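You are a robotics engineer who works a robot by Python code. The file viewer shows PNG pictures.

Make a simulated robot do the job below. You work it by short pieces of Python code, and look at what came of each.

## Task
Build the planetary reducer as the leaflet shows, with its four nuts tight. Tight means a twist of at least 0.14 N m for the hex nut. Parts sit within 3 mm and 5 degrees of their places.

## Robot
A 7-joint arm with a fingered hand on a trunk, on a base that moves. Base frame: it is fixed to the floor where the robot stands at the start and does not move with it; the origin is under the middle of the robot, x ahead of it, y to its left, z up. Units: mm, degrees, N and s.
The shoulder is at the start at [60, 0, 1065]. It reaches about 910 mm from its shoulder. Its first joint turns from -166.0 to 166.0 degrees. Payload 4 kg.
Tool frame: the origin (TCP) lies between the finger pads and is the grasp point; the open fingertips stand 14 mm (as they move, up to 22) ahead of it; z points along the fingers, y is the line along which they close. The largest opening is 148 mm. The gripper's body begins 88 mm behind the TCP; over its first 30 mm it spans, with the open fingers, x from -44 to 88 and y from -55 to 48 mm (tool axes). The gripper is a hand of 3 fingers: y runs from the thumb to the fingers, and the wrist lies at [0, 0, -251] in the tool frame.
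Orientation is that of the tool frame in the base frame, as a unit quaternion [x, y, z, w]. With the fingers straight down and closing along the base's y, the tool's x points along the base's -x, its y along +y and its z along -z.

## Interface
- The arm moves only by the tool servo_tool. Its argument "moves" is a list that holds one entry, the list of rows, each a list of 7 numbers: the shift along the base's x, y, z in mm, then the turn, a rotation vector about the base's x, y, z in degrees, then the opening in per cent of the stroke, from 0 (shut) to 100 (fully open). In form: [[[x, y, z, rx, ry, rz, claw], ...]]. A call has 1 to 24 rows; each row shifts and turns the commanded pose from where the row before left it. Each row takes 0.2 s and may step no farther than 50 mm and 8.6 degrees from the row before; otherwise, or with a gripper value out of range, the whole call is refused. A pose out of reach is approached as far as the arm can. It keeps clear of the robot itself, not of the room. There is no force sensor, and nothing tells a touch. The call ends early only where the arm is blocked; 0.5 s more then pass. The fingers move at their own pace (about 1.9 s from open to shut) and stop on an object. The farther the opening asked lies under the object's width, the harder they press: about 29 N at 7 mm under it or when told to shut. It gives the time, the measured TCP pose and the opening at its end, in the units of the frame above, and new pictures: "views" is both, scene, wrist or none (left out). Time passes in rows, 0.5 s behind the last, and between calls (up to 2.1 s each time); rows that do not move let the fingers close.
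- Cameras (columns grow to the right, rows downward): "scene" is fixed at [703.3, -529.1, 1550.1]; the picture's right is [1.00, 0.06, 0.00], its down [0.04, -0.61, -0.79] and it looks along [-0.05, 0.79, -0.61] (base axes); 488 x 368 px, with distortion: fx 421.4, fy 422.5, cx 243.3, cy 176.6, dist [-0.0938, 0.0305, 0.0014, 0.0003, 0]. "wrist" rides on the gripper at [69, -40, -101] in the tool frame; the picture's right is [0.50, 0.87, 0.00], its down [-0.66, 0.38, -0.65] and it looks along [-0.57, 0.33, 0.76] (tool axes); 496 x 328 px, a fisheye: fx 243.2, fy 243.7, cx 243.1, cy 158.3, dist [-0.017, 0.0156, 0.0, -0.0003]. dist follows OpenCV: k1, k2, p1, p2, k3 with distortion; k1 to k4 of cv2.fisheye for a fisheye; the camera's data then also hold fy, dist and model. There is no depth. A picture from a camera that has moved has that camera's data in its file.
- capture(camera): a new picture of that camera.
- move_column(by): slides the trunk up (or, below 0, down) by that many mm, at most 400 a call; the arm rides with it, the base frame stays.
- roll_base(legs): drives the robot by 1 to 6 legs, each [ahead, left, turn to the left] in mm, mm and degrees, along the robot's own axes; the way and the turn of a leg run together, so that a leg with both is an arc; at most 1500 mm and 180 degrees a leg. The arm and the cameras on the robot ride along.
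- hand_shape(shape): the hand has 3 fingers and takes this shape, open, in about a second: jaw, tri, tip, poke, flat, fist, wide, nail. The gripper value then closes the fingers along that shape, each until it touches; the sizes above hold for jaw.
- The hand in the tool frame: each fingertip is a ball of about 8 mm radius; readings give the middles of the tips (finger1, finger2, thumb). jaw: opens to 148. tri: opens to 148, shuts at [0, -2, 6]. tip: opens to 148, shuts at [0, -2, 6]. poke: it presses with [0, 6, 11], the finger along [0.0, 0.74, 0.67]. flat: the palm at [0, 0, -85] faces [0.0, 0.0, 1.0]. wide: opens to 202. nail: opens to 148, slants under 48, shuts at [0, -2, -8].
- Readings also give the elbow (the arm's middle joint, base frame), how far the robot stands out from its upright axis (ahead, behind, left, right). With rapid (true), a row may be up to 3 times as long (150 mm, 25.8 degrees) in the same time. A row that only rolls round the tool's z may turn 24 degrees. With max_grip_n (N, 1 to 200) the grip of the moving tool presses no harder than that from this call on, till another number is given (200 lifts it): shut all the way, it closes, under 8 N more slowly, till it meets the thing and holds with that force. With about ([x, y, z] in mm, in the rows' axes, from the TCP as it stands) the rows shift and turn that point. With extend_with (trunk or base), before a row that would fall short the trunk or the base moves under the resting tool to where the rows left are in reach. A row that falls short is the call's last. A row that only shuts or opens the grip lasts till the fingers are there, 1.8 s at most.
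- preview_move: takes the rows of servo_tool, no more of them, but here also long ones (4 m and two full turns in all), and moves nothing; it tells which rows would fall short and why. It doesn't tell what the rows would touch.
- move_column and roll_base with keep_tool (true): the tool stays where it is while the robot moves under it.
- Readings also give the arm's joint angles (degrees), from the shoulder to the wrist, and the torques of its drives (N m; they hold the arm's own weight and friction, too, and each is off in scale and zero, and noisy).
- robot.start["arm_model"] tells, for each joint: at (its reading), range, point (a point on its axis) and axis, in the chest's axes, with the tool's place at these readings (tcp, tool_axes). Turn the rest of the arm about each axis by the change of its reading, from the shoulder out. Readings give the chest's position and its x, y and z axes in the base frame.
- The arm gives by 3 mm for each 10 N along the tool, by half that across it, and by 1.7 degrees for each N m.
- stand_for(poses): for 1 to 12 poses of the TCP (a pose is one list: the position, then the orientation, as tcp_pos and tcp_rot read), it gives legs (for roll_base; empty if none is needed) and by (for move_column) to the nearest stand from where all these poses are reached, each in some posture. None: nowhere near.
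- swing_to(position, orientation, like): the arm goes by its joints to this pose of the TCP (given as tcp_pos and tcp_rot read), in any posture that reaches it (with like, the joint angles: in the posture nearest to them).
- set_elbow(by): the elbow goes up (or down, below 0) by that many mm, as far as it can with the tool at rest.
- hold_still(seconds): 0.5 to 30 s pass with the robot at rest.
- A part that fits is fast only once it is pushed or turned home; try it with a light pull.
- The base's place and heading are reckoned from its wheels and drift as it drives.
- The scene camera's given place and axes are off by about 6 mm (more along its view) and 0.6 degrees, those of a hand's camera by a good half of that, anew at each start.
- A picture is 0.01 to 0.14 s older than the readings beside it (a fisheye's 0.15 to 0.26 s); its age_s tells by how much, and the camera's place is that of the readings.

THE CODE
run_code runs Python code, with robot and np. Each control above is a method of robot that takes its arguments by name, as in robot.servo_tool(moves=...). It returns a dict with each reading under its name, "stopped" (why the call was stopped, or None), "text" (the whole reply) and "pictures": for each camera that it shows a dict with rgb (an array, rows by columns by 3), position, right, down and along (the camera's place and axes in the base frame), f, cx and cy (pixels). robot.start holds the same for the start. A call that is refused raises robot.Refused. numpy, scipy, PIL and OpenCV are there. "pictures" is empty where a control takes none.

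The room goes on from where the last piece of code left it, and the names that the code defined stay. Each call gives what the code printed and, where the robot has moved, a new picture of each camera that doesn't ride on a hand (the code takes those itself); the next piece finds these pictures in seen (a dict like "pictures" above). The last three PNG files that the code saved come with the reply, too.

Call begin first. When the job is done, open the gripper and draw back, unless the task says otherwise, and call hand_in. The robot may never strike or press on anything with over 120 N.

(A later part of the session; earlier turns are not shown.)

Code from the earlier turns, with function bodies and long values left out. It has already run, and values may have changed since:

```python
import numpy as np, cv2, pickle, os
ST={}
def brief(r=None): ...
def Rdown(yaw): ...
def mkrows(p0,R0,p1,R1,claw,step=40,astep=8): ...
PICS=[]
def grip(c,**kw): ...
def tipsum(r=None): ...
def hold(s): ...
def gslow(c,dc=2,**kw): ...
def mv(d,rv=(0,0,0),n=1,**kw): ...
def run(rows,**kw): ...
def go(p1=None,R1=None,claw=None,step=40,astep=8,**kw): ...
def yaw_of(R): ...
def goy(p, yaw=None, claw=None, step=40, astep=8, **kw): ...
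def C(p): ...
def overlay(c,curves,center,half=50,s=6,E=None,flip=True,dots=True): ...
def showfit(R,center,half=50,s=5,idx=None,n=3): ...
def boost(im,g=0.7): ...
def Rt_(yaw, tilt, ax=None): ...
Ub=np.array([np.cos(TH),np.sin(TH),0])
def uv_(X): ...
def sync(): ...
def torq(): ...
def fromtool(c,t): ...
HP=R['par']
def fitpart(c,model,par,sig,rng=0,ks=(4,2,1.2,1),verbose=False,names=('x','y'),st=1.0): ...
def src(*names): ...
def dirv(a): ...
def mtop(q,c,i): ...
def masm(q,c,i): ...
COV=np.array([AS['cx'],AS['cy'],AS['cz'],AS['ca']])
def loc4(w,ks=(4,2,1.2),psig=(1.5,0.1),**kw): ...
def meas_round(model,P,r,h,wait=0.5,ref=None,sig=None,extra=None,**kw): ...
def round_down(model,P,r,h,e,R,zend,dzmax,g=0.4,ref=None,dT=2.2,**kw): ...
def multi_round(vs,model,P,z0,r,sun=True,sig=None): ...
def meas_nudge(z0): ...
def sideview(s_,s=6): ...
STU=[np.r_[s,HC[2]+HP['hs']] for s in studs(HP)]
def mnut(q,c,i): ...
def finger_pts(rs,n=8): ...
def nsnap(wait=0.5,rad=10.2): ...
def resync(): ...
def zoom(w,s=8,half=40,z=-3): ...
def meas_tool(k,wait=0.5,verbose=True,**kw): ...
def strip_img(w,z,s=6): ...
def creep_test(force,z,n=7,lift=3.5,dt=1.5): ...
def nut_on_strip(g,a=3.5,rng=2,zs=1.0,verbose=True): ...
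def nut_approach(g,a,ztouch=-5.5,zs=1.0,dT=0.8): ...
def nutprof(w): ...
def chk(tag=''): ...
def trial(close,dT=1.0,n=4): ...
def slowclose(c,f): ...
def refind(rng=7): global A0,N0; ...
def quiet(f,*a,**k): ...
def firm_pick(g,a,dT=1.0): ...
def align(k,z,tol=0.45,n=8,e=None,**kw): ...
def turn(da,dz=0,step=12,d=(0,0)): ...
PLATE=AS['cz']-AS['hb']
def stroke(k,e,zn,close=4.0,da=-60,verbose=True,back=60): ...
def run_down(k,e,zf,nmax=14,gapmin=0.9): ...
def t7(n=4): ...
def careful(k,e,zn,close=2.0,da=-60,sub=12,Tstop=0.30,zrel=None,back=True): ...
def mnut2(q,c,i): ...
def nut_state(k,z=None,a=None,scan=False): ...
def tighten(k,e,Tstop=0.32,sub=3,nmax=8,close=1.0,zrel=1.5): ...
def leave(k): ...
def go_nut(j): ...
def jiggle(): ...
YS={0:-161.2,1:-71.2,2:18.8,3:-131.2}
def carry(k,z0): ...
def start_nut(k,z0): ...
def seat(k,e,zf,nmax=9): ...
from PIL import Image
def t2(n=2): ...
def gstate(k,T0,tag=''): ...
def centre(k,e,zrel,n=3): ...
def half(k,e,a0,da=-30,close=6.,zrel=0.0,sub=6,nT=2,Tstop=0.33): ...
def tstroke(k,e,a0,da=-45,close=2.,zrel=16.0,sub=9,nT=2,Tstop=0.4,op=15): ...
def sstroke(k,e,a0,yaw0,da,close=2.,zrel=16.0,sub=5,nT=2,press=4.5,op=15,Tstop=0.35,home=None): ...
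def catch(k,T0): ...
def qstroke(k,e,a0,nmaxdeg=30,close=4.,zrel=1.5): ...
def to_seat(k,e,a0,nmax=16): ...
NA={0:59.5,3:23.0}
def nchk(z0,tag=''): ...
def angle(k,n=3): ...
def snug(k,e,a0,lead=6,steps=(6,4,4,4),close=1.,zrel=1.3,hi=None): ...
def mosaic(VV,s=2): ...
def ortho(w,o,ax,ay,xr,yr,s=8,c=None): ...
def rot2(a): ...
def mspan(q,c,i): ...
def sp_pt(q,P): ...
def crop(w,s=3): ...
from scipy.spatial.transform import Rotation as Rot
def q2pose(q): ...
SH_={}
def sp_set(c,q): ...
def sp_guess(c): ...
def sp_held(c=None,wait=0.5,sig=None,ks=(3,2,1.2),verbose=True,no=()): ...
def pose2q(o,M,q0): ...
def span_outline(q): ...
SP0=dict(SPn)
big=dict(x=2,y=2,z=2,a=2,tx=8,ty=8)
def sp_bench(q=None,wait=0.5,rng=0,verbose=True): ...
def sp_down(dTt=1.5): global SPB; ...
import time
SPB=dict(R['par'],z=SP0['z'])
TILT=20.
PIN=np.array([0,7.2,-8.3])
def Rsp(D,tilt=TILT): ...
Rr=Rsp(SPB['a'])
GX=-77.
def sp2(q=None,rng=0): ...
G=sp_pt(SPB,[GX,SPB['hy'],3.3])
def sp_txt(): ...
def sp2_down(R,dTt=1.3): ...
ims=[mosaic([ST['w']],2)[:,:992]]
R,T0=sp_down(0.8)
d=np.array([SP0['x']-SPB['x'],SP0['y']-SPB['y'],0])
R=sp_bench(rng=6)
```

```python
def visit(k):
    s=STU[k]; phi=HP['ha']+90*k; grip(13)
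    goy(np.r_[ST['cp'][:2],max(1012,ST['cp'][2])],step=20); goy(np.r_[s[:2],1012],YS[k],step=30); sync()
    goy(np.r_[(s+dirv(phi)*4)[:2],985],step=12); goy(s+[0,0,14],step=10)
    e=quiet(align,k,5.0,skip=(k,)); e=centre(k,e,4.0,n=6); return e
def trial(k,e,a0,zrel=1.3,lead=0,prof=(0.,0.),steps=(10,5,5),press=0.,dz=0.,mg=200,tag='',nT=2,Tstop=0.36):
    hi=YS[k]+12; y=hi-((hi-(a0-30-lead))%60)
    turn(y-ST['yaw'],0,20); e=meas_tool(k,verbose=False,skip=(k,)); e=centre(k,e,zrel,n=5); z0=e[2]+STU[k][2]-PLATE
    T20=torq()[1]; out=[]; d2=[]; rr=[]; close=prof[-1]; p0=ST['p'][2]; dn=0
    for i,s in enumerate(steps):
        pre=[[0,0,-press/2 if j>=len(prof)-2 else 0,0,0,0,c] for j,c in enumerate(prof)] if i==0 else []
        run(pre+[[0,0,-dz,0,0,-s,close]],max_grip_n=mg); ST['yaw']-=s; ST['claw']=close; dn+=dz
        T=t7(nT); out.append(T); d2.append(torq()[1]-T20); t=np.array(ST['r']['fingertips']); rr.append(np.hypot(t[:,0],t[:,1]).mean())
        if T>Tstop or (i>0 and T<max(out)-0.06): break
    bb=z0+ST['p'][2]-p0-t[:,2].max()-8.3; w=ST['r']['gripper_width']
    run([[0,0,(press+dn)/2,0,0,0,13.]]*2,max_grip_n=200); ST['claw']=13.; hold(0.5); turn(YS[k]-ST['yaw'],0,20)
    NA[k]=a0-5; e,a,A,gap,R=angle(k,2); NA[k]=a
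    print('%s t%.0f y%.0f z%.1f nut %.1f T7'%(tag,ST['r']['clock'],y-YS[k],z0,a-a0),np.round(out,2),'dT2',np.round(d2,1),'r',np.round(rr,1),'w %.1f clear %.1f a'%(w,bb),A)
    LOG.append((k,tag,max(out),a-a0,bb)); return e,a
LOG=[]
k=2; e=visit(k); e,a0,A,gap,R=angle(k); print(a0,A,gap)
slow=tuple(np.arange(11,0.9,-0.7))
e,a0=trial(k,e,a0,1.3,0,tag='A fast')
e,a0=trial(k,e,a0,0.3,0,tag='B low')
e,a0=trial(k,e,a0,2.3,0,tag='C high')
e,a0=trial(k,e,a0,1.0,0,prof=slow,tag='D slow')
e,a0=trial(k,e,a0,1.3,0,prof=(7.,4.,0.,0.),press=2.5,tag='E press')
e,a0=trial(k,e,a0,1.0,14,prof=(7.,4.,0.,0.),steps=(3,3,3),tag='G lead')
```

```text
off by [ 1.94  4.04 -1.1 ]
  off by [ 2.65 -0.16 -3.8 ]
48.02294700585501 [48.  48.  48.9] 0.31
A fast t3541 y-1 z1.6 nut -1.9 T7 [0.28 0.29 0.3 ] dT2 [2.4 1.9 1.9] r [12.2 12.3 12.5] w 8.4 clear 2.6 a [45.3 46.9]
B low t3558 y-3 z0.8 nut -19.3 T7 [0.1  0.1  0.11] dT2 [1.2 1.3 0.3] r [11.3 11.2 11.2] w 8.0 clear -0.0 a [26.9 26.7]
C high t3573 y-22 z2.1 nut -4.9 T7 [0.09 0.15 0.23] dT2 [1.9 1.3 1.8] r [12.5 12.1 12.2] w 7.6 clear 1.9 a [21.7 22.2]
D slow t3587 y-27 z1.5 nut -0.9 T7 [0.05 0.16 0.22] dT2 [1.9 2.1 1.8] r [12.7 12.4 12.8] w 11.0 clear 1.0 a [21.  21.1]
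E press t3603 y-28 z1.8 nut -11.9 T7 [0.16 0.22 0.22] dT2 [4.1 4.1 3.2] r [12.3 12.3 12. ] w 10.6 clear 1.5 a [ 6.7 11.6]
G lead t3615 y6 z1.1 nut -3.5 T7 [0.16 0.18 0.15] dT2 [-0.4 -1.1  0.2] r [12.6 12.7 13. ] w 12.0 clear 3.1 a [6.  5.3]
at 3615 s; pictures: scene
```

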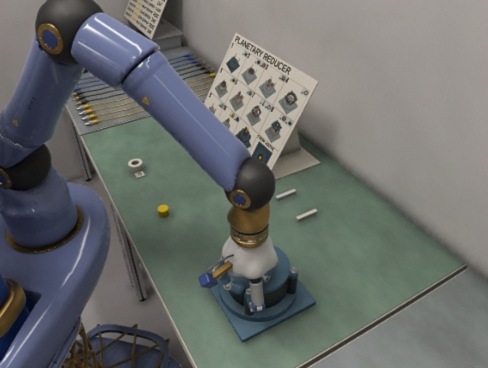

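```python
tot=0
for i in range(10):
    ap=a0; e,a0=trial(k,e,a0,0.3,0,steps=(8,8,8),tag='B%d'%i); tot+=a0-ap
print(tot,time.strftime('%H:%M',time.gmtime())); e,a0,A,gap,R=angle(k); print(a0,gap)
Image.fromarray(boost(showfit(R,R['X'],40,8,n=1))).save('/workdir/a.png')
```

```text
B0 t3639 y-43 z0.1 nut -11.4 T7 [0.11 0.29 0.29] dT2 [-0.3  0.9  1.5] r [11.  11.5 11.8] w 7.1 clear -0.4 a [-5.8 -5.6]
B1 t3660 y5 z0.4 nut 2.0 T7 [0.2  0.26 0.22] dT2 [0.7 1.  1.1] r [12.2 11.6 12.2] w 7.9 clear 2.8 a [-4.  -3.5]
B2 t3684 y7 z-0.2 nut -2.6 T7 [0.2  0.28 0.25] dT2 [1.  1.  2.1] r [11.7 12.2 12. ] w 6.6 clear -2.2 a [-6.5 -6.2]
B3 t3712 y5 z0.5 nut 1.8 T7 [0.23 0.26 0.11] dT2 [0.6 0.6 0.1] r [11.6 11.7 10.8] w 4.9 clear 0.6 a [-4.5 -4.5]
B4 t3729 y7 z0.5 nut -0.9 T7 [0.24 0.26 0.26] dT2 [1.6 0.7 2.1] r [12.1 12.6 12.4] w 7.2 clear -0.2 a [-7.2 -3.7]
B5 t3748 y6 z-0.2 nut 0.0 T7 [0.27 0.28 0.24] dT2 [0.8 1.6 0.5] r [11.4 11.8 12.7] w 7.3 clear 0.1 a [-6.6 -4.3]
B6 t3763 y6 z0.5 nut 0.4 T7 [0.26 0.26 0.29] dT2 [1.8 1.8 1.9] r [11.2 12.1 12.5] w 3.9 clear -0.2 a [-5.5 -4.6]
B7 t3791 y6 z0.3 nut -0.6 T7 [0.14 0.22 0.25] dT2 [0.3 1.5 1.9] r [ 9.8 10.2  9.8] w 3.0 clear -2.6 a [-5.5 -5.6]
Traceback (most recent call last):
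  File "code263", line 8, in trial
    turn(y-ST['yaw'],0,20); e=meas_tool(k,verbose=False,skip=(k,)); e=centre(k,e,zrel,n=5); z0=e[2]+STU[k][2]-PLATE
                                                                      ~~~~~~^^^^^^^^^^^^^^
  File "code207", line 5, in centre
    mv(d); e=meas_tool(k,verbose=False,skip=(k,))
    ~~^^^
  File "code12", line 4, in mv
    return run([row]*n,**kw)
  File "code15", line 6, in run
    r=upd(robot.servo_tool(moves=[ch],**kw))
          ~~~~~~~~~~~~~~~~^^^^^^^^^^^^^^^^^
<run_path>.BrokenOff: this piece has run for an hour
at 3797 s; pictures: scene
```

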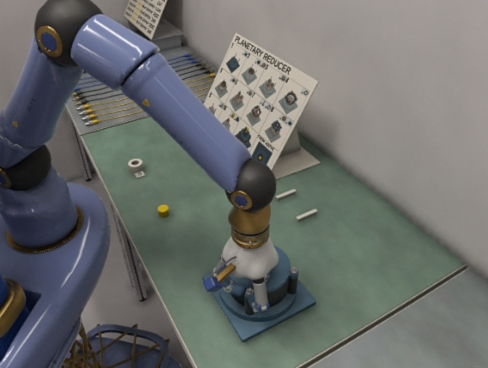

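```python
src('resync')
t0=time.time(); hold(0.5); t1=time.time(); w=nsnap(0); t2_=time.time(); e=meas_tool(2,wait=0,skip=(2,)); t3=time.time()
print('hold %.1f snap %.1f meas %.1f'%(t1-t0,t2_-t1,t3-t2_),ST['yaw'],yaw_of(ST['R']),ST['claw'])
sync(); NA[2]=54.5; t0=time.time(); c0=ST['r']['clock']; leave(2); print('leave: real %.1f sim %.1f'%(time.time()-t0,ST['r']['clock']-c0))
```

```text
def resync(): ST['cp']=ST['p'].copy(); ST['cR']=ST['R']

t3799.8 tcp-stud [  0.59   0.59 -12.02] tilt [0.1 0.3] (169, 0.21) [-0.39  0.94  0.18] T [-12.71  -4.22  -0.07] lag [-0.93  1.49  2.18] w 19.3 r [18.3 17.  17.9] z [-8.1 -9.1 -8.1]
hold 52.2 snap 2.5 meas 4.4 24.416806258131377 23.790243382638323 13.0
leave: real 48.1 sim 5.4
at 3805 s; pictures: scene
```

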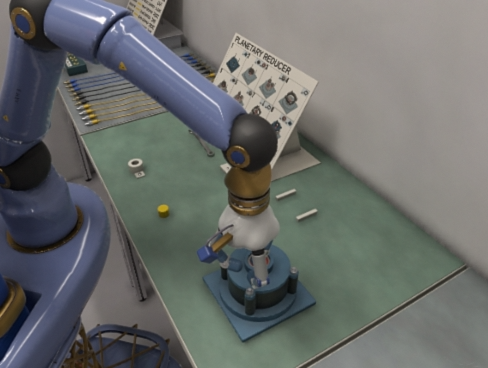

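```python
def lowstroke(k,e,a0,zrel=0.45,Tgo=0.185):
    hi=YS[k]+12; lo=YS[k]-64; y=hi-((hi-(a0-30))%60)
    if abs(y-ST['yaw'])>0.5:
        d=np.r_[-0.55*e[:2],0.6*(PLATE+zrel-STU[k][2]-e[2])]
        turn(y-ST['yaw'],d[2],22,d=d[:2]); e=meas_tool(k,wait=0,verbose=False,skip=(k,))
    for i in range(3):
        d=np.r_[-0.55*e[:2],0.6*(PLATE+zrel-STU[k][2]-e[2])]
        if np.hypot(e[0],e[1])<0.8 and abs(d[2])<0.35: break
        mv(d); e=meas_tool(k,wait=0,verbose=False,skip=(k,))
    z0=e[2]+STU[k][2]-PLATE; out=[]; rr=[]; hot=0
    for i in range(8):
        s=8 if (i==0 or hot) else 10
        pre=[[0,0,0,0,0,0,0.]]*2 if i==0 else []
        run(pre+[[0,0,0,0,0,-s,0.]],max_grip_n=200); ST['yaw']-=s; ST['claw']=0.
        out.append(torq()[6]); t=np.array(ST['r']['fingertips']); rr.append(np.hypot(t[:,0],t[:,1]).mean())
        hot+=out[-1]>Tgo or hot>0
        if hot>=2 or (i>=1 and ST['yaw']-8<lo) or (i>=1 and rr[-1]<10.3): break
    done=y-ST['yaw']; run([[0,0,0,0,0,0,13.]]*2); ST['claw']=13.; turn(YS[k]-ST['yaw'],0,22)
    e,z,a,R=nut_state(k,PLATE+6.5,scan=True); mid=-done/2; d=(a-a0-mid+30)%60-30+mid; NA[k]=a
    print('%s t%.0f y%.0f z%.1f hand %.0f nut %.1f T7'%(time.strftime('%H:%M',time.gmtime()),ST['r']['clock'],y-YS[k],z0,-done,d),np.round(out,2),'r',np.round(rr,1),'a %.1f gap %.2f'%(a%60,z-6.5-PLATE),R['q'])
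    return e,a,d,max(out),R
def finish(k,e,a0,nmax=9,budget=1200):
    t0=time.time(); good=0
    for i in range(nmax):
        e,a0,d,T,R=lowstroke(k,e,a0)
        if abs(d)>3.5: good=0
        elif T>0.2: good+=1
        if good>=3 or time.time()-t0>budget: break
    print('good',good); return e,a0,R,good
def visit(k):
    s=STU[k]; phi=HP['ha']+90*k
    goy(np.r_[s[:2],1012],YS[k],step=45,astep=8.5); sync()
    goy(np.r_[(s+dirv(phi)*4)[:2],985],step=15); goy(s+[0,0,12],step=14); e=meas_tool(k,verbose=False,skip=(k,))
    mv([-0.8*e[0],-0.8*e[1],3-e[2]],n=2); e=meas_tool(k,wait=0,verbose=False,skip=(k,))
    mv([-0.6*e[0],-0.6*e[1],-8.5-e[2]],n=3); e,z,a,R=nut_state(k,PLATE+6.5,scan=True); print('a %.1f gap %.2f'%(a%60,z-6.5-PLATE),R['q'],e); return e,a
k=1; e,a0=visit(k); e,a0,R,good=finish(k,e,a0)
Image.fromarray(boost(showfit(R,R['X'],40,6,n=1))).save('/workdir/a.png')
```

```text
a 58.5 gap 0.12 (56, 0.17) [ 1.02 -0.34 -8.77]
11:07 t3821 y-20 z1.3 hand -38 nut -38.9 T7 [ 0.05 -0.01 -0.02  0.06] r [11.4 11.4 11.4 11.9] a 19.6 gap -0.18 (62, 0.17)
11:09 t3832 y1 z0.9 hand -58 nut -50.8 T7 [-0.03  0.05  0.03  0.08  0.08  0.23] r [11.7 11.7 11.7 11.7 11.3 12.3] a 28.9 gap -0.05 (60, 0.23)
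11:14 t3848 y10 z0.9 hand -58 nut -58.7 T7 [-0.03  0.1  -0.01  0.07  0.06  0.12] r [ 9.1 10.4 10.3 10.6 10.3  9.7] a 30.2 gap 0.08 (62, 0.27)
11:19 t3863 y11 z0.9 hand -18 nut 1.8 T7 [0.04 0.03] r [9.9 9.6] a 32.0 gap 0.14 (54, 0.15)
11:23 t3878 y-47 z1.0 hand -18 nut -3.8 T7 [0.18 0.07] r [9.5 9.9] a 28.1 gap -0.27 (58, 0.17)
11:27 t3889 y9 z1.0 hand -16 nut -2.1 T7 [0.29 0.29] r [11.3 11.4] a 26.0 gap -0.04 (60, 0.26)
good 1
at 3889 s; pictures: scene, a.png
```

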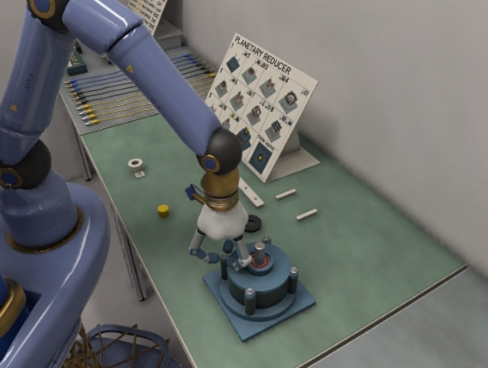

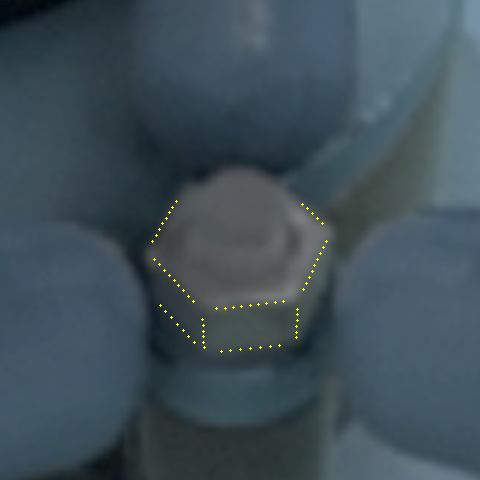

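```python
def lowstroke(k,e,a0,zrel=0.7,Tgo=0.185,hi_=8):
    hi=YS[k]+hi_; lo=YS[k]-64; y=hi-((hi-(a0-30))%60)
    if y<YS[k]-46: y=min(y+60,YS[k]+12)
    if abs(y-ST['yaw'])>0.5:
        d=np.r_[-0.55*e[:2],0.6*(PLATE+zrel-STU[k][2]-e[2])]
        turn(y-ST['yaw'],d[2],22,d=d[:2]); e=meas_tool(k,wait=0,verbose=False,skip=(k,))
    for i in range(3):
        d=np.r_[-0.55*e[:2],0.6*(PLATE+zrel-STU[k][2]-e[2])]
        if np.hypot(e[0],e[1])<0.7 and abs(d[2])<0.35: break
        mv(d); e=meas_tool(k,wait=0,verbose=False,skip=(k,))
    z0=e[2]+STU[k][2]-PLATE; out=[]; rr=[]; hot=0; e0=e
    for i in range(8):
        s=9 if i==0 else 7 if hot else 12
        pre=[[0,0,0,0,0,0,0.]]*2 if i==0 else []
        run(pre+[[0,0,0,0,0,-s,0.]],max_grip_n=200); ST['yaw']-=s; ST['claw']=0.
        out.append(torq()[6]); t=np.array(ST['r']['fingertips']); rr.append(np.hypot(t[:,0],t[:,1]).mean())
        hot+=out[-1]>Tgo or hot>0
        if hot>=2 or out[-1]>0.26 or (i>=1 and ST['yaw']-10<lo) or (rr[-1]<10.2 and not hot): break
    done=y-ST['yaw']; run([[0,0,0,0,0,0,13.]]+[[0,0,0.3,0,0,0,13.]]); ST['claw']=13.; turn(YS[k]-ST['yaw'],0,22)
    e,z,a,R=nut_state(k,PLATE+6.5,scan=True); mid=-done/2; d=(a-a0-mid+30)%60-30+mid; NA[k]=a
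    print('%s t%.0f y%.0f z%.1f'%(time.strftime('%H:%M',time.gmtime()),ST['r']['clock'],y-YS[k],z0),np.round(e0[:2],1),'hand %.0f nut %.1f T7'%(-done,d),np.round(out,2),'r',np.round(rr,1),'a %.1f gap %.2f'%(a%60,z-6.5-PLATE),R['q'])
    return e,a,d,max(out),R
def finish(k,e,a0,nmax=9,budget=1200,need=2):
    t0=time.time(); good=0
    for i in range(nmax):
        e,a0,d,T,R=lowstroke(k,e,a0)
        if abs(d)>4: good=0
        elif T>0.2: good+=1
        if good>=need or time.time()-t0>budget: break
    print('good',good); return e,a0,R,good
def leave(k):
    c=ST['claw']; d=dirv(HP['ha']+90*k)*12; run([[0,0,7,0,0,0,c]]*2+[[d[0]/2,d[1]/2,12,0,0,0,c]]*2+[[0,0,(1014-ST['cp'][2]-38)/2,0,0,0,c]]*2)
leave(1); k=0; e,a0=visit(k); e,a0,R,good=finish(k,e,a0)
Image.fromarray(boost(showfit(R,R['X'],40,6,n=1))).save('/workdir/a.png')
```

```text
a 25.9 gap 0.82 (50, 0.29) [ 1.76 -0.44 -9.34]
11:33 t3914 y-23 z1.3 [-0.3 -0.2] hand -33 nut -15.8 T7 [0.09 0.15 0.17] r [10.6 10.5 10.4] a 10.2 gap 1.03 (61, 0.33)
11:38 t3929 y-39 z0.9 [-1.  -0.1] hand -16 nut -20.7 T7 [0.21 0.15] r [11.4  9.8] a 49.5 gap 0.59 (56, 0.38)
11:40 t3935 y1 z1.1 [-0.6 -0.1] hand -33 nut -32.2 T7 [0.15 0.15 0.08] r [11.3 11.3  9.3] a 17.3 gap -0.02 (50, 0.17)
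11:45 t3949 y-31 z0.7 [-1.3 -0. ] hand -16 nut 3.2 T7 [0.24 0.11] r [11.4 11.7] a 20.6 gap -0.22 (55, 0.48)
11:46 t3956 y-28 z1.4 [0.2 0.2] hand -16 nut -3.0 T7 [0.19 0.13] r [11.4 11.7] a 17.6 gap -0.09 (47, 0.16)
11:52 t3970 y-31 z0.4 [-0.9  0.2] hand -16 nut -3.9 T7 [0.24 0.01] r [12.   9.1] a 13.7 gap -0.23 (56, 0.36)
good 2
at 3970 s; pictures: scene, a.png
```

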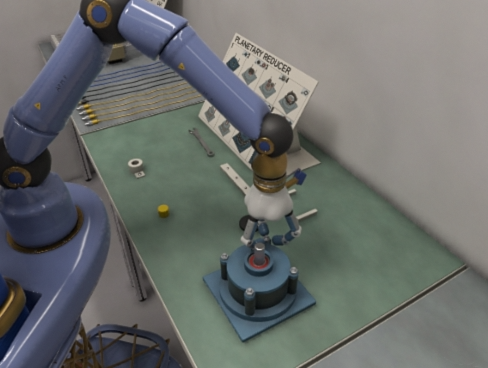

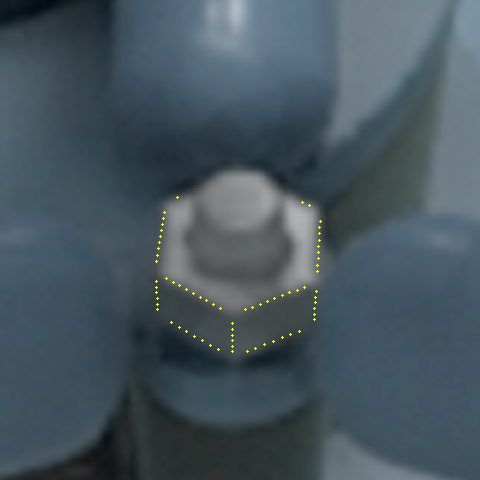

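```python
leave(0); k=3; e,a0=visit(k); e,a0,R,good=finish(k,e,a0)
Image.fromarray(boost(showfit(R,R['X'],40,6,n=1))).save('/workdir/a.png')
```

```text
a 30.3 gap -0.21 (54, 0.24) [ -1.33  -0.23 -11.59]
12:05 t3999 y12 z2.4 [0.3 1.2] hand -69 nut -64.2 T7 [0.   0.05 0.05 0.05 0.   0.06] r [11.6 11.1 11.1 11.3 11.3 11.1] a 26.1 gap -0.43 (53, 0.16)
12:14 t4016 y7 z1.4 [-0.3 -0.6] hand -9 nut 11.8 T7 [0.11] r [6.8] a 37.9 gap -0.19 (50, 0.25)
12:22 t4033 y-41 z0.4 [-0.5  0. ] hand -21 nut -13.8 T7 [0.01 0.09] r [12.5 10.5] a 24.1 gap 0.33 (62, 0.27)
good 0
at 4033 s; pictures: scene, a.png
```

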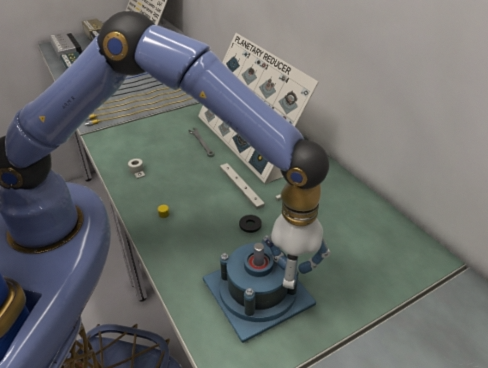

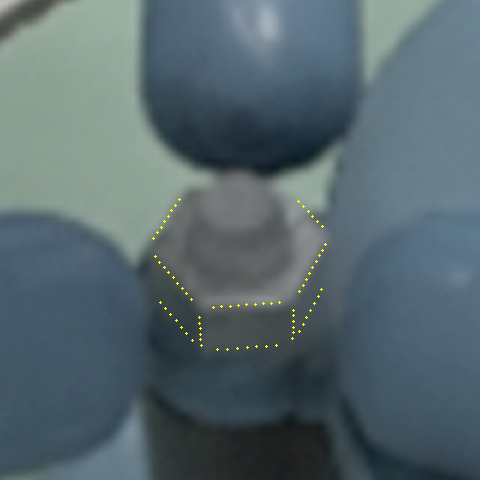

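```python
def lowstroke(k,e,a0,zrel=1.7,Tgo=0.185,hi_=8):
    hi=YS[k]+hi_; lo=YS[k]-64; y=hi-((hi-(a0-30))%60)
    if y<YS[k]-46: y=min(y+60,YS[k]+12)
    def corr(e): return np.r_[-0.6*e[:2],0.7*(PLATE+zrel-STU[k][2]-e[2])]
    if abs(y-ST['yaw'])>10 or np.hypot(*e[:2])>0.9 or abs(corr(e)[2])>0.9:
        d=corr(e); turn(y-ST['yaw']+1e-3,d[2],22,d=d[:2]); e=meas_tool(k,wait=0,verbose=False,skip=(k,))
    d=corr(e); z0=e[2]+STU[k][2]-PLATE; out=[]; rr=[]; hot=0; e0=e
    pre=[[d[0],d[1],d[2],0,0,y-ST['yaw'],13.],[0,0,0,0,0,0,13.]]+[[0,0,0,0,0,0,0.]]*2; 
    if abs(y-ST['yaw'])>8: pre=[[0,0,0,0,0,y-ST['yaw'],13.],[d[0],d[1],d[2],0,0,0,13.]]+pre[1:]
    ST['yaw']=y
    for i in range(8):
        s=10 if i==0 else 6 if hot else 12
        run((pre if i==0 else [])+[[0,0,0,0,0,-s,0.]],max_grip_n=200); ST['yaw']-=s; ST['claw']=0.
        out.append(torq()[6]); t=np.array(ST['r']['fingertips']); rr.append(np.hypot(t[:,0],t[:,1]).mean())
        hot+=out[-1]>Tgo or hot>0
        if hot>=2 or out[-1]>0.23 or (i>=1 and ST['yaw']-10<lo) or (rr[-1]<10.0): break
    done=y-ST['yaw']; b=YS[k]-ST['yaw']; n=int(np.ceil(abs(b)/22+1e-3))
    run([[0,0,0,0,0,0,13.],[0,0,0.4,0,0,0,13.]]+[[0,0,0,0,0,b/n,13.]]*n); ST['claw']=13.; ST['yaw']=YS[k]
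    e,z,a,R=nut_state(k,PLATE+6.5,scan=True); mid=-done/2; d=(a-a0-mid+30)%60-30+mid; NA[k]=a
    print('%s t%.0f y%.0f z%.1f'%(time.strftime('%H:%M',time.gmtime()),ST['r']['clock'],y-YS[k],z0),np.round(e0[:2],1),'hand %.0f nut %.1f T7'%(-done,d),np.round(out,2),'r',np.round(rr,1),'a %.1f gap %.2f'%(a%60,z-6.5-PLATE),R['q'])
    return e,a,d,max(out),R
mv([0,0,1.5]); e=meas_tool(k,wait=0,verbose=False,skip=(k,))
e,a0,R,good=finish(k,e,a0,budget=700)
```

```text
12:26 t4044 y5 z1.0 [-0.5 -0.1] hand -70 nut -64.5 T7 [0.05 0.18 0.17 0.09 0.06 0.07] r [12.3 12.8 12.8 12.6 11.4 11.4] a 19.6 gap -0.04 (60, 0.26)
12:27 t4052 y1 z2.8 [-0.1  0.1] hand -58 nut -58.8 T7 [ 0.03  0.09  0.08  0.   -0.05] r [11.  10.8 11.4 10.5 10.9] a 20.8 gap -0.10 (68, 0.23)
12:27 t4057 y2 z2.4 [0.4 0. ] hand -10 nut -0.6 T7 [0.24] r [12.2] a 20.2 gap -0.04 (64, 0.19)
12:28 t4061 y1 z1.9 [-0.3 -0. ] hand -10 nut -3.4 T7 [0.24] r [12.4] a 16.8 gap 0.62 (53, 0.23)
good 2
at 4061 s; pictures: scene
```

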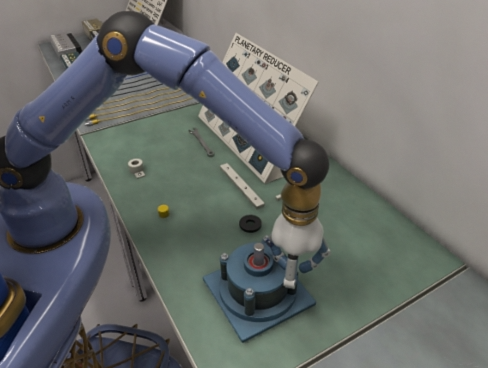

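```python
def short(k,e,a0,zrel=1.7):
    hi=YS[k]+10; y=hi-((hi-(a0-30))%60)
    if y<YS[k]-44: y=min(y+60,YS[k]+13)
    def corr(e): return np.r_[-0.6*e[:2],0.7*(PLATE+zrel-STU[k][2]-e[2])]
    for j in range(2):
        if abs(y-ST['yaw'])>10 or np.hypot(*e[:2])>0.9 or abs(corr(e)[2])>0.9:
            d=corr(e); turn(y-ST['yaw']+1e-3,d[2],22,d=d[:2]); e=meas_tool(k,wait=0,verbose=False,skip=(k,))
    d=corr(e); z0=e[2]+STU[k][2]-PLATE; out=[]; rr=[]; e0=e
    pre=[[0,0,0,0,0,y-ST['yaw'],13.],[d[0],d[1],d[2],0,0,0,13.],[0,0,0,0,0,0,13.]]+[[0,0,0,0,0,0,0.]]*2; ST['yaw']=y
    for i,s in enumerate((10,5,5)):
        run((pre if i==0 else [])+[[0,0,0,0,0,-s,0.]],max_grip_n=200); ST['yaw']-=s; ST['claw']=0.
        out.append(torq()[6]); t=np.array(ST['r']['fingertips']); rr.append(np.hypot(t[:,0],t[:,1]).mean())
        if out[-1]>0.27 or rr[-1]<10.0 or out[-1]<max(out)-0.05: break
    done=y-ST['yaw']; b=YS[k]-ST['yaw']; n=int(np.ceil(abs(b)/22+1e-3))
    run([[0,0,0,0,0,0,13.],[0,0,0.4,0,0,0,13.]]+[[0,0,0,0,0,b/n,13.]]*n); ST['claw']=13.; ST['yaw']=YS[k]
    e,z,a,R=nut_state(k,PLATE+6.5,scan=True); d=(a-a0+35)%60-35; NA[k]=a
    print('%s t%.0f y%.0f z%.1f'%(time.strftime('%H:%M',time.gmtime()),ST['r']['clock'],y-YS[k],z0),np.round(e0[:2],1),'hand %.0f nut %.1f T7'%(-done,d),np.round(out,2),'r',np.round(rr,1),'a %.1f gap %.2f'%(a%60,z-6.5-PLATE),R['q'])
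    return e,a,d,max(out),R
def confirm(k,e,a0,need=3,nmax=10,budget=600):
    t0=time.time(); good=0; ref=a0
    for i in range(nmax):
        e,a0,d,T,R=short(k,e,a0)
        if abs((a0-ref+30)%60-30)>4: good=0; ref=a0
        elif T>0.2: good+=1
        if (good>=need and T>0.2) or time.time()-t0>budget: break
    print('good',good); return e,a0,R,good
e,a0,R,good=confirm(k,e,a0)
Image.fromarray(boost(showfit(R,R['X'],40,6,n=1))).save('/workdir/a.png')
```

```text
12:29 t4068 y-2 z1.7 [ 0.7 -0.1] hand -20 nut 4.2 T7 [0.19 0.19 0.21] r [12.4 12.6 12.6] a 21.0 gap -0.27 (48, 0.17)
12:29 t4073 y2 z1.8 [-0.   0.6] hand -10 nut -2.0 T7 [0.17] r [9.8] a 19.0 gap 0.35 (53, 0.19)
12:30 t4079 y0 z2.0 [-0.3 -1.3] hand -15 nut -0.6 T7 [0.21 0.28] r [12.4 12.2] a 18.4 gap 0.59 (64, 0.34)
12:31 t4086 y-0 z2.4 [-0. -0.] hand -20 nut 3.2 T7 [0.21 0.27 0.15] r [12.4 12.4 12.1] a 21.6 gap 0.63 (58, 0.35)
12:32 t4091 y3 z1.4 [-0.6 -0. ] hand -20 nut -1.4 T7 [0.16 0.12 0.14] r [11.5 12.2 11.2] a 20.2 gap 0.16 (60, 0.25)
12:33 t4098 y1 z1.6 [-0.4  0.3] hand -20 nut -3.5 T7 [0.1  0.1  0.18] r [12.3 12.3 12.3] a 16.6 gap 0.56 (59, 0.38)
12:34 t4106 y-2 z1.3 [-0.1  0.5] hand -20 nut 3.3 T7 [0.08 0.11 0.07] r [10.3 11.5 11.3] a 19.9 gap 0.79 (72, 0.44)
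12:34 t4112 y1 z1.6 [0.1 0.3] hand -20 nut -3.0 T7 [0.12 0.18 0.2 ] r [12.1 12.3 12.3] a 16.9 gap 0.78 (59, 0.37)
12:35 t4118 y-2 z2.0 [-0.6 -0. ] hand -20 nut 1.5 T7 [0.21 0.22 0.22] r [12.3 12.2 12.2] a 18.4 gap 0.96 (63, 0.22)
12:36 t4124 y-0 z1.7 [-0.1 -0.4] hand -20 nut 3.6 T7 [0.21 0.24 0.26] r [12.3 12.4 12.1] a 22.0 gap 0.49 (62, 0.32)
good 0
at 4124 s; pictures: scene, a.png
```

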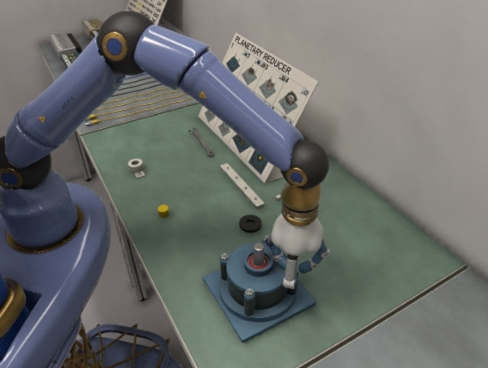

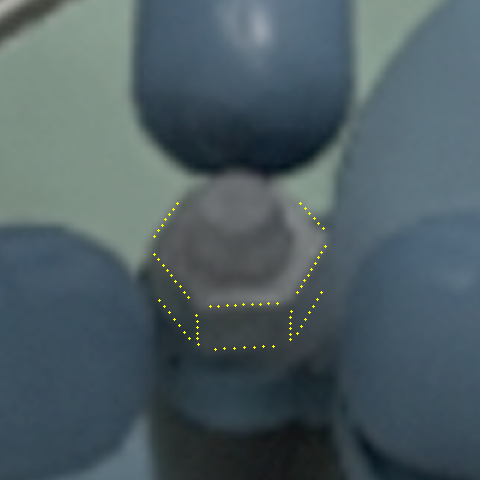

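```python
def confirm(k,e,a0,need=3,nmax=9,budget=600):
    t0=time.time(); good=0; ref=a0; tot=0
    for i in range(nmax):
        e,a0,d,T,R=short(k,e,a0); tot+=d
        if abs((a0-ref+30)%60-30)>5.5: good=0; ref=a0
        elif T>0.2: good+=1
        if (good>=need and T>0.2) or time.time()-t0>budget: break
    print('nut',k,'good',good,'total %.0f'%tot); return e,a0,R,good
def visit(k):
    s=STU[k]; phi=HP['ha']+90*k
    goy(np.r_[s[:2],1012],YS[k],step=45,astep=8.5); sync()
    goy(np.r_[(s+dirv(phi)*4)[:2],985],step=15); goy(s+[0,0,12],step=14); e=meas_tool(k,verbose=False,skip=(k,))
    mv([-0.8*e[0],-0.8*e[1],3-e[2]],n=2); e=meas_tool(k,wait=0,verbose=False,skip=(k,))
    mv([-0.6*e[0],-0.6*e[1],-7.5-e[2]],n=3); e,z,a,R=nut_state(k,PLATE+6.5,scan=True); print('nut',k,'was %.1f now %.1f gap %.2f'%(NA[k]%60,a%60,z-6.5-PLATE),R['q'],e); return e,a
NA[3]=19.3; leave(3); k=1; e,a0=visit(k); e,a0,R,good=confirm(k,e,a0,budget=420)
if good>=3:
    leave(1); k=2; e,a0=visit(k); e,a0,R,good=confirm(k,e,a0,budget=420)
```

```text
nut 1 was 26.0 now 20.7 gap -0.26 (69, 0.23) [ 1.05 -1.35 -8.25]
12:40 t4142 y2 z1.6 [ 1.5 -0.2] hand -20 nut -9.8 T7 [-0.02  0.03  0.04] r [11.1 11.1 11.1] a 10.9 gap 0.11 (43, 0.36)
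12:42 t4150 y-8 z1.4 [ 0.5 -0. ] hand -20 nut -18.3 T7 [0.02 0.09 0.  ] r [11.3 11.9 11.9] a 52.5 gap -0.22 (67, 0.14)
12:43 t4156 y-26 z0.5 [ 0.1 -0.1] hand -20 nut -20.3 T7 [0.09 0.09 0.08] r [11.8 11.1 11.1] a 32.2 gap -0.58 (56, 0.31)
12:46 t4168 y13 z1.9 [-0.3  1.2] hand -20 nut -4.8 T7 [0.14 0.24 0.19] r [10.6 10.6 10.5] a 27.4 gap -0.70 (56, 0.17)
nut 1 good 1 total -53
at 4167 s; pictures: scene
```

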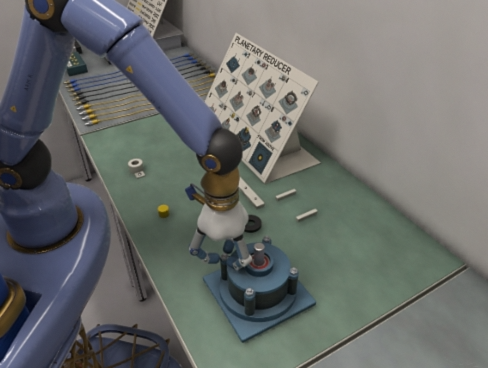

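```python
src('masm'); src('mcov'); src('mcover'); print({a:round(float(b),2) for a,b in COV.items() if np.isscalar(b)} if isinstance(COV,dict) else COV)
leave(1)
k=2; Rv=Rt_(-10,55); pv=np.r_[STU[2][:2],PLATE+48]+dirv(-70)*8
p1=pv+[0,0,45]-dirv(20)*20
goy(np.r_[p1[:2],1028],-10,step=45); 
print(robot.preview_move(moves=[mkrows(ST['cp'],ST['cR'],p1,Rv,13,45,8)])['text'][:600])
```

```text
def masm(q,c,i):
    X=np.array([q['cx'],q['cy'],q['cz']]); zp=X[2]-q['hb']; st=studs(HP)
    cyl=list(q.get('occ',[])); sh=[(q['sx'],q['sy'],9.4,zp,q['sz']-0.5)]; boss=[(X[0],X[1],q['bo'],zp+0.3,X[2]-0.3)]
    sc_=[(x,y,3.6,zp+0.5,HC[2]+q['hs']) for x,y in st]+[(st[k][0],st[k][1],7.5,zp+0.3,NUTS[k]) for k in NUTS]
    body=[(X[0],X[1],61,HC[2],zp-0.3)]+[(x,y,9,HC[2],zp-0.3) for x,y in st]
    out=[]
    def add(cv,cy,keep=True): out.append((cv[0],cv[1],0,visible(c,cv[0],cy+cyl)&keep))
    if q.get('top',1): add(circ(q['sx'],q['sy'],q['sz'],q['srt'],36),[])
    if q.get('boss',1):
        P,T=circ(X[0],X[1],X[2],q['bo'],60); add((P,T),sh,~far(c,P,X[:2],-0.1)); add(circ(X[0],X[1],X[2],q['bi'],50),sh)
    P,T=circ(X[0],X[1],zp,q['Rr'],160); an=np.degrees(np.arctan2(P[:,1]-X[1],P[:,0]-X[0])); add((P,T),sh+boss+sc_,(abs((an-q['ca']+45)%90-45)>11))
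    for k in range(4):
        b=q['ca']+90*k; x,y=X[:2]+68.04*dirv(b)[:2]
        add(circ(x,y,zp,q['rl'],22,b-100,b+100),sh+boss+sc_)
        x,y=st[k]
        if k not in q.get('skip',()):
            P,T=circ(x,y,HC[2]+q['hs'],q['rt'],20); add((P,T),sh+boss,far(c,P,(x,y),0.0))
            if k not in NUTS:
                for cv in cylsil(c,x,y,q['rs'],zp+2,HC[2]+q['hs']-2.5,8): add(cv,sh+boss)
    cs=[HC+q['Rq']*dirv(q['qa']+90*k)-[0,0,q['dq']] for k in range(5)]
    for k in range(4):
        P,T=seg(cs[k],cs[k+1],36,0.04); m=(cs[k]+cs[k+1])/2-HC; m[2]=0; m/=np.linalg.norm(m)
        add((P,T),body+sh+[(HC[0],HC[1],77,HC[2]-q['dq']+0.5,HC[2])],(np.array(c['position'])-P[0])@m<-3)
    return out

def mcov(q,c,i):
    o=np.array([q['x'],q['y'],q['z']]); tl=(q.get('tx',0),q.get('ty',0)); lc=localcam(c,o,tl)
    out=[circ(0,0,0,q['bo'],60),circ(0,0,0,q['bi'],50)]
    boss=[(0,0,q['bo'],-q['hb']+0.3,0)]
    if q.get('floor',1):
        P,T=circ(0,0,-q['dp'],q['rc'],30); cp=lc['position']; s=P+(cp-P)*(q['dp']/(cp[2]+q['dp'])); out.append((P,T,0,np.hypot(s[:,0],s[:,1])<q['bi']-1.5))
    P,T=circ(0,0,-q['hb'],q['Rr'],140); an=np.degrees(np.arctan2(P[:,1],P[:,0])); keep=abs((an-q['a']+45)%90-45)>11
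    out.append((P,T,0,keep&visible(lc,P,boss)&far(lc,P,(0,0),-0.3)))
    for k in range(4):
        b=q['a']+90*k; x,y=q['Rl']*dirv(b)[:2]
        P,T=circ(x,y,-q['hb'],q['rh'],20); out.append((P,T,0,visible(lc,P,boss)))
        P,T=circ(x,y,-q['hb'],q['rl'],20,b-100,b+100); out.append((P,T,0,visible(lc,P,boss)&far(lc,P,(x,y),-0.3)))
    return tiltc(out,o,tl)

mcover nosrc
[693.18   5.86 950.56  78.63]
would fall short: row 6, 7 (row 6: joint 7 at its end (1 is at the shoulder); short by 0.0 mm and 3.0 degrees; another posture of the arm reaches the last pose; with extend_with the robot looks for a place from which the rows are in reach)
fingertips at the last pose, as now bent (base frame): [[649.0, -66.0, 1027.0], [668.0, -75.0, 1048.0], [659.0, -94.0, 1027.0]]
at 4171 s; pictures: scene
```

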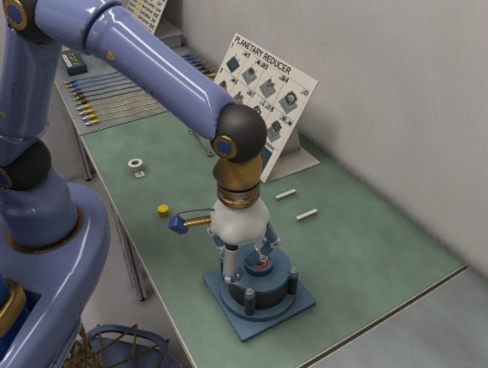

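```python
for k_,az,t in [(2,-11,55),(2,0,55),(2,169,55),(3,79,55),(3,259,55),(1,79,55),(1,259,55),(0,-11,55),(0,169,55)]:
    yaw=az-30; yaw=yaw-360 if yaw>70 else yaw
    p=np.r_[STU[k_][:2],1030]; rows=[]; n=int(np.ceil(abs(yaw-ST['yaw'])/90))+1; d=(p-ST['cp'])/n
    rows=[[*map(float,d),0,0,float((yaw-ST['yaw'])/n),13]]*n
    rv=(Rt_(yaw,t)*Rdown(yaw).inv()).as_rotvec(degrees=True); rows+=[[0,0,0,*map(float,rv/4),13]]*4+[[0,0,-47,0,0,0,13]]
    print(k_,az,n,robot.preview_move(moves=[rows])['text'].split('\n')[0][:150])
```

```text
2 -11 2 every row is in reach
2 0 2 every row is in reach
2 169 4 would fall short: row 7, 8, 9 (row 7: joint 6 at its end (1 is at the shoulder); short by 0.0 mm and 3.0 degrees; no clear posture reaches the last po
3 79 2 every row is in reach
3 259 3 every row is in reach
1 79 2 would fall short: row 6, 7 (row 6: the arm would meet the robot's body; short by 0.0 mm and 11.0 degrees; another posture of the arm reaches the last 
1 259 3 every row is in reach
0 -11 2 every row is in reach
0 169 4 would fall short: row 7, 8, 9 (row 7: joint 6 at its end (1 is at the shoulder); short by 0.0 mm and 4.0 degrees; no clear posture reaches the last po
at 4171 s; pictures: scene
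```

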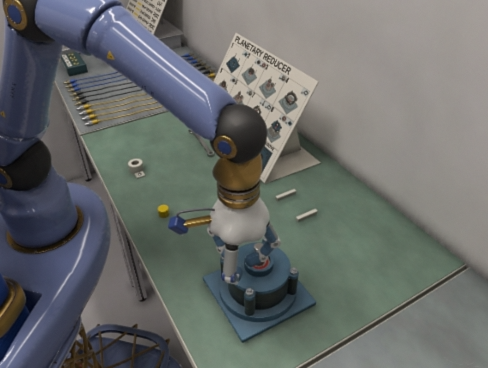

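```python
Rv=Rt_(49,62); pv=np.r_[STU[3][:2],PLATE+42]+dirv(-11)*8
p1=pv+[0,0,55]
goy(p1,49,step=45,astep=8.5)
print(robot.preview_move(moves=[mkrows(ST['cp'],ST['cR'],p1,Rv,13,45,8)+[[0,0,-55,0,0,0,13]]])['text'].split('\n')[0][:200])
go(p1,Rv,step=45,astep=8); brief(); sync(); go(pv,step=20); brief()
w=nsnap(0.5); SIDE=w
Image.fromarray(mosaic([w],3)[:,:1488]).save('/workdir/a.png')
```

```text
every row is in reach
t 4175.0 p [769.0, -11.3, 1032.8] q [-0.354, 0.781, 0.42, 0.297] w 18.5 J [135.6, 57.8, 40.3, 70.6, 27.0, 78.1, -172.5] stop None
  off by [2.4  2.23 3.24]
t 4176.0 p [769.9, -6.5, 980.4] q [-0.355, 0.78, 0.421, 0.297] w 18.5 J [137.6, 64.9, 45.1, 71.6, 20.2, 73.0, -173.0] stop None
at 4177 s; pictures: scene, a.png
```

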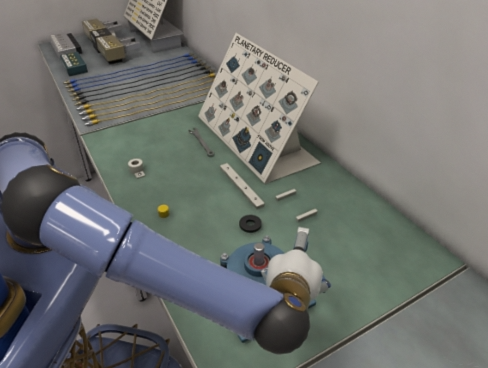

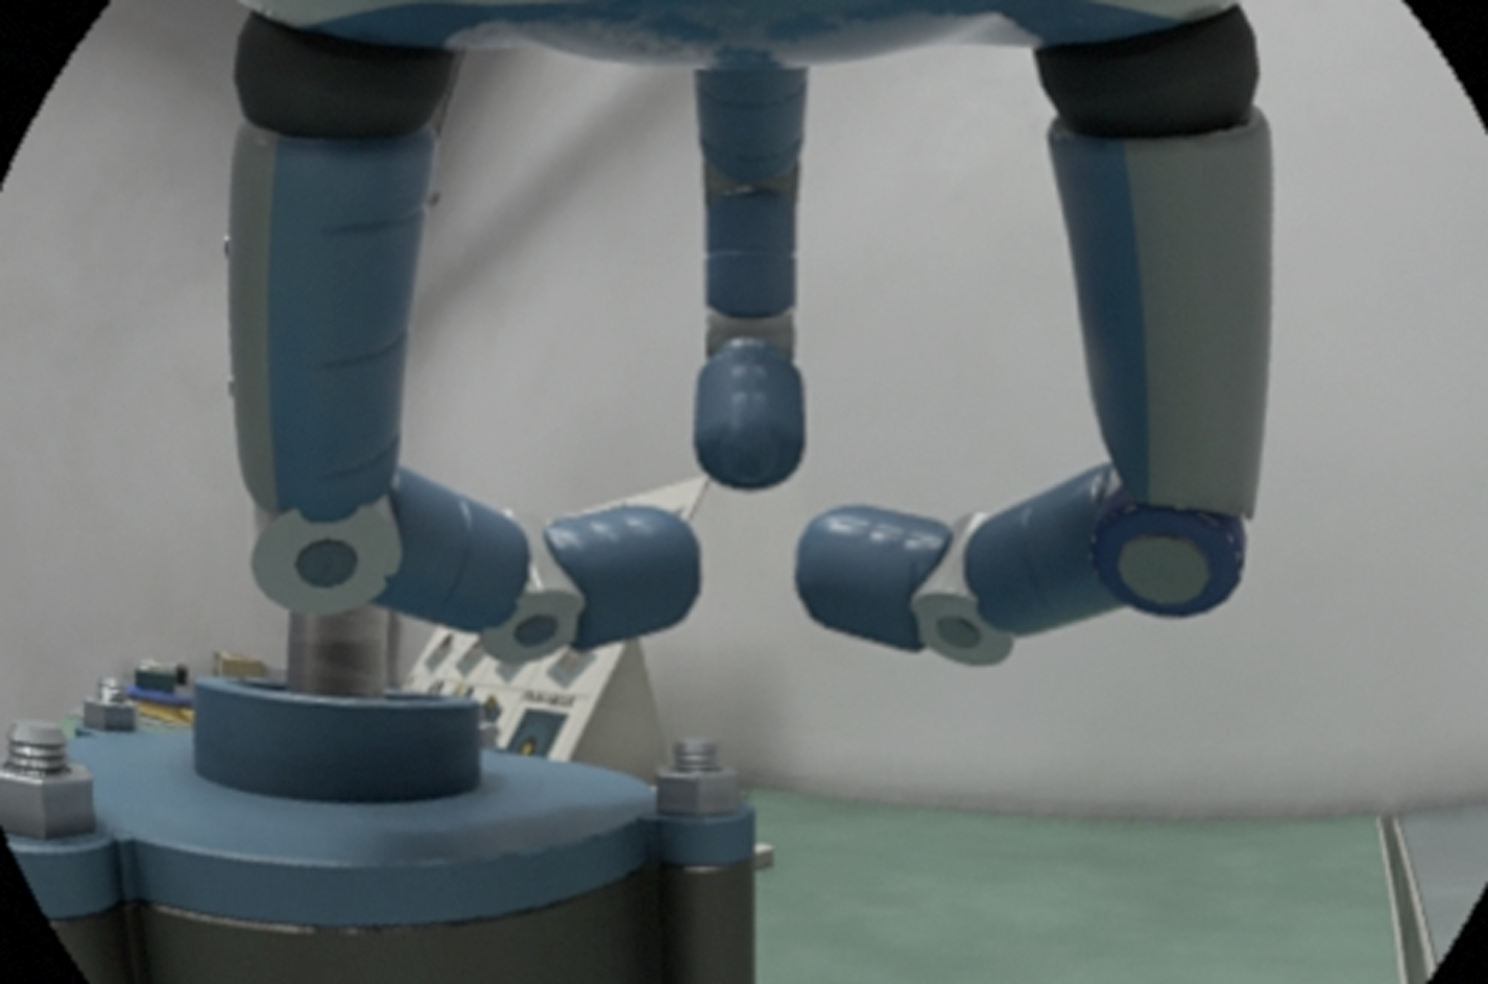

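```python
go(ST['cp']+[0,0,-12]+dirv(79)*12,step=10); w2=nsnap(0.5)
def cz(w,P,half=22,s=14):
    return boost(overlay(C(w),[],np.array(P),half,s),0.8)
ims=[np.hstack([cz(x,np.r_[STU[k_][:2],PLATE+2]) for k_ in (3,2,1)]) for x in (SIDE,w2)]
Image.fromarray(np.vstack(ims)).save('/workdir/a.png')
```

```text
at 4178 s; pictures: scene, a.png
```

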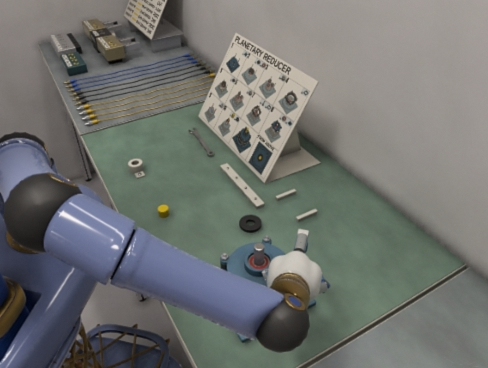

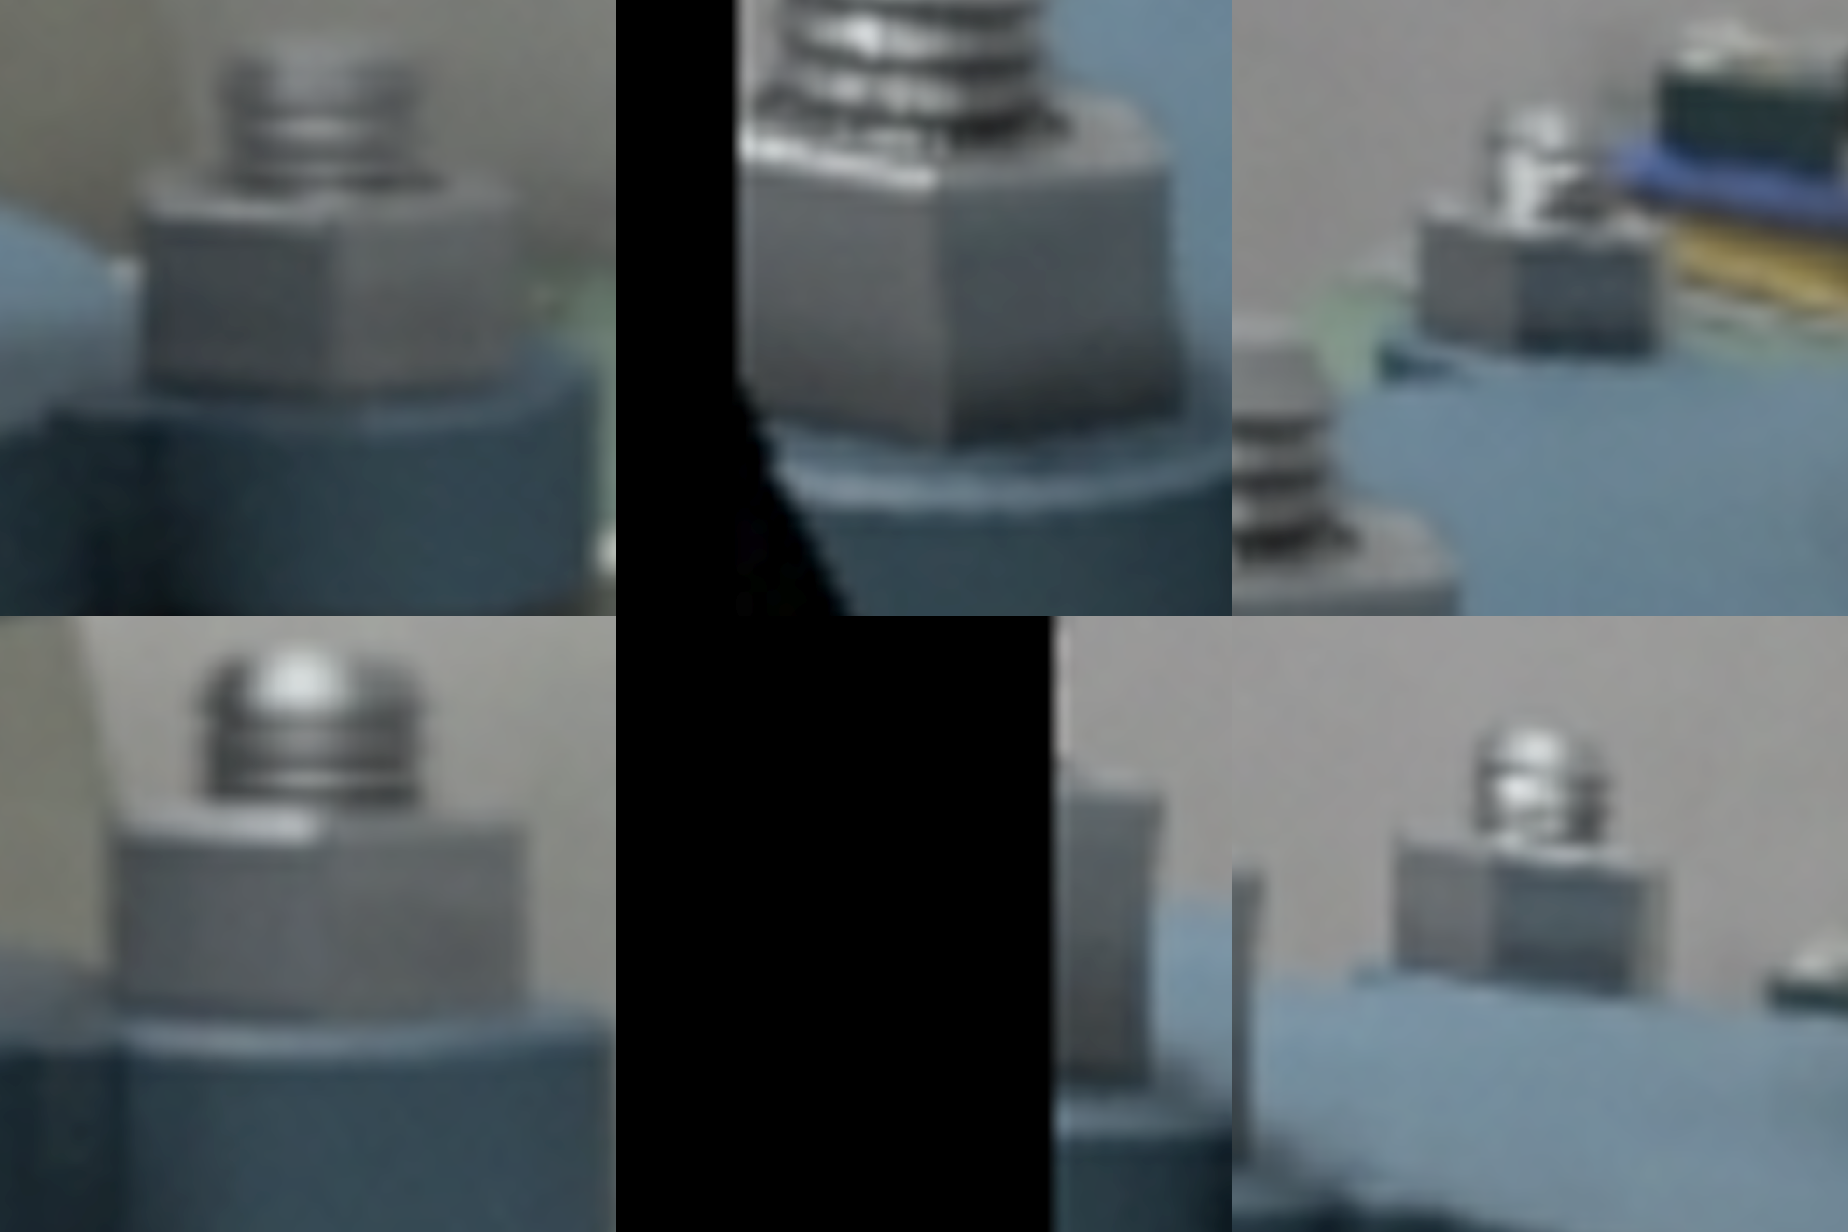

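```python
go(ST['cp']+[0,0,8]-dirv(79)*16,step=10); ws=[nsnap(0.5)]; t0=time.time()
for i in range(2): hold(10); ws.append(nsnap(0)); print(ST['r']['clock'],time.time()-t0)
Image.fromarray(np.vstack([np.hstack([cz(x,np.r_[STU[k_][:2],PLATE+3],22,10) for k_ in (3,2,1)]) for x in ws])).save('/workdir/a.png')
print(C(ws[0])['position'])
# nut 1 at its first tightening, and all close pictures of nut 1 from then
old=[p for p in PICS if 'tcp' in p and np.hypot(*(p['tcp'][:2]-STU[1][:2]))<5 and p['tcp'][2]<945]
ids=[p['id'] for p in old]; br=[i for i in range(1,len(ids)) if ids[i]-ids[i-1]>15]; print(len(old),[ids[i] for i in br])
sel=[old[br[0]-1],old[br[0]],old[br[1]-1],old[br[1]],old[-1]]; print([round(yaw_of(p['Rt']),1) for p in sel])
Image.fromarray(np.hstack([zoom(p,6,half=30) for p in sel])).save('/workdir/b.png')
```

```text
4189.3 12.311249017715454
4199.3 24.754322290420532
[ 744.8  -132.9   952.28]
95 [1450, 1549]
[np.float64(-71.2), np.float64(-71.6), np.float64(-71.7), np.float64(-71.6), np.float64(-71.4)]
at 4199 s; pictures: scene, a.png, b.png
```

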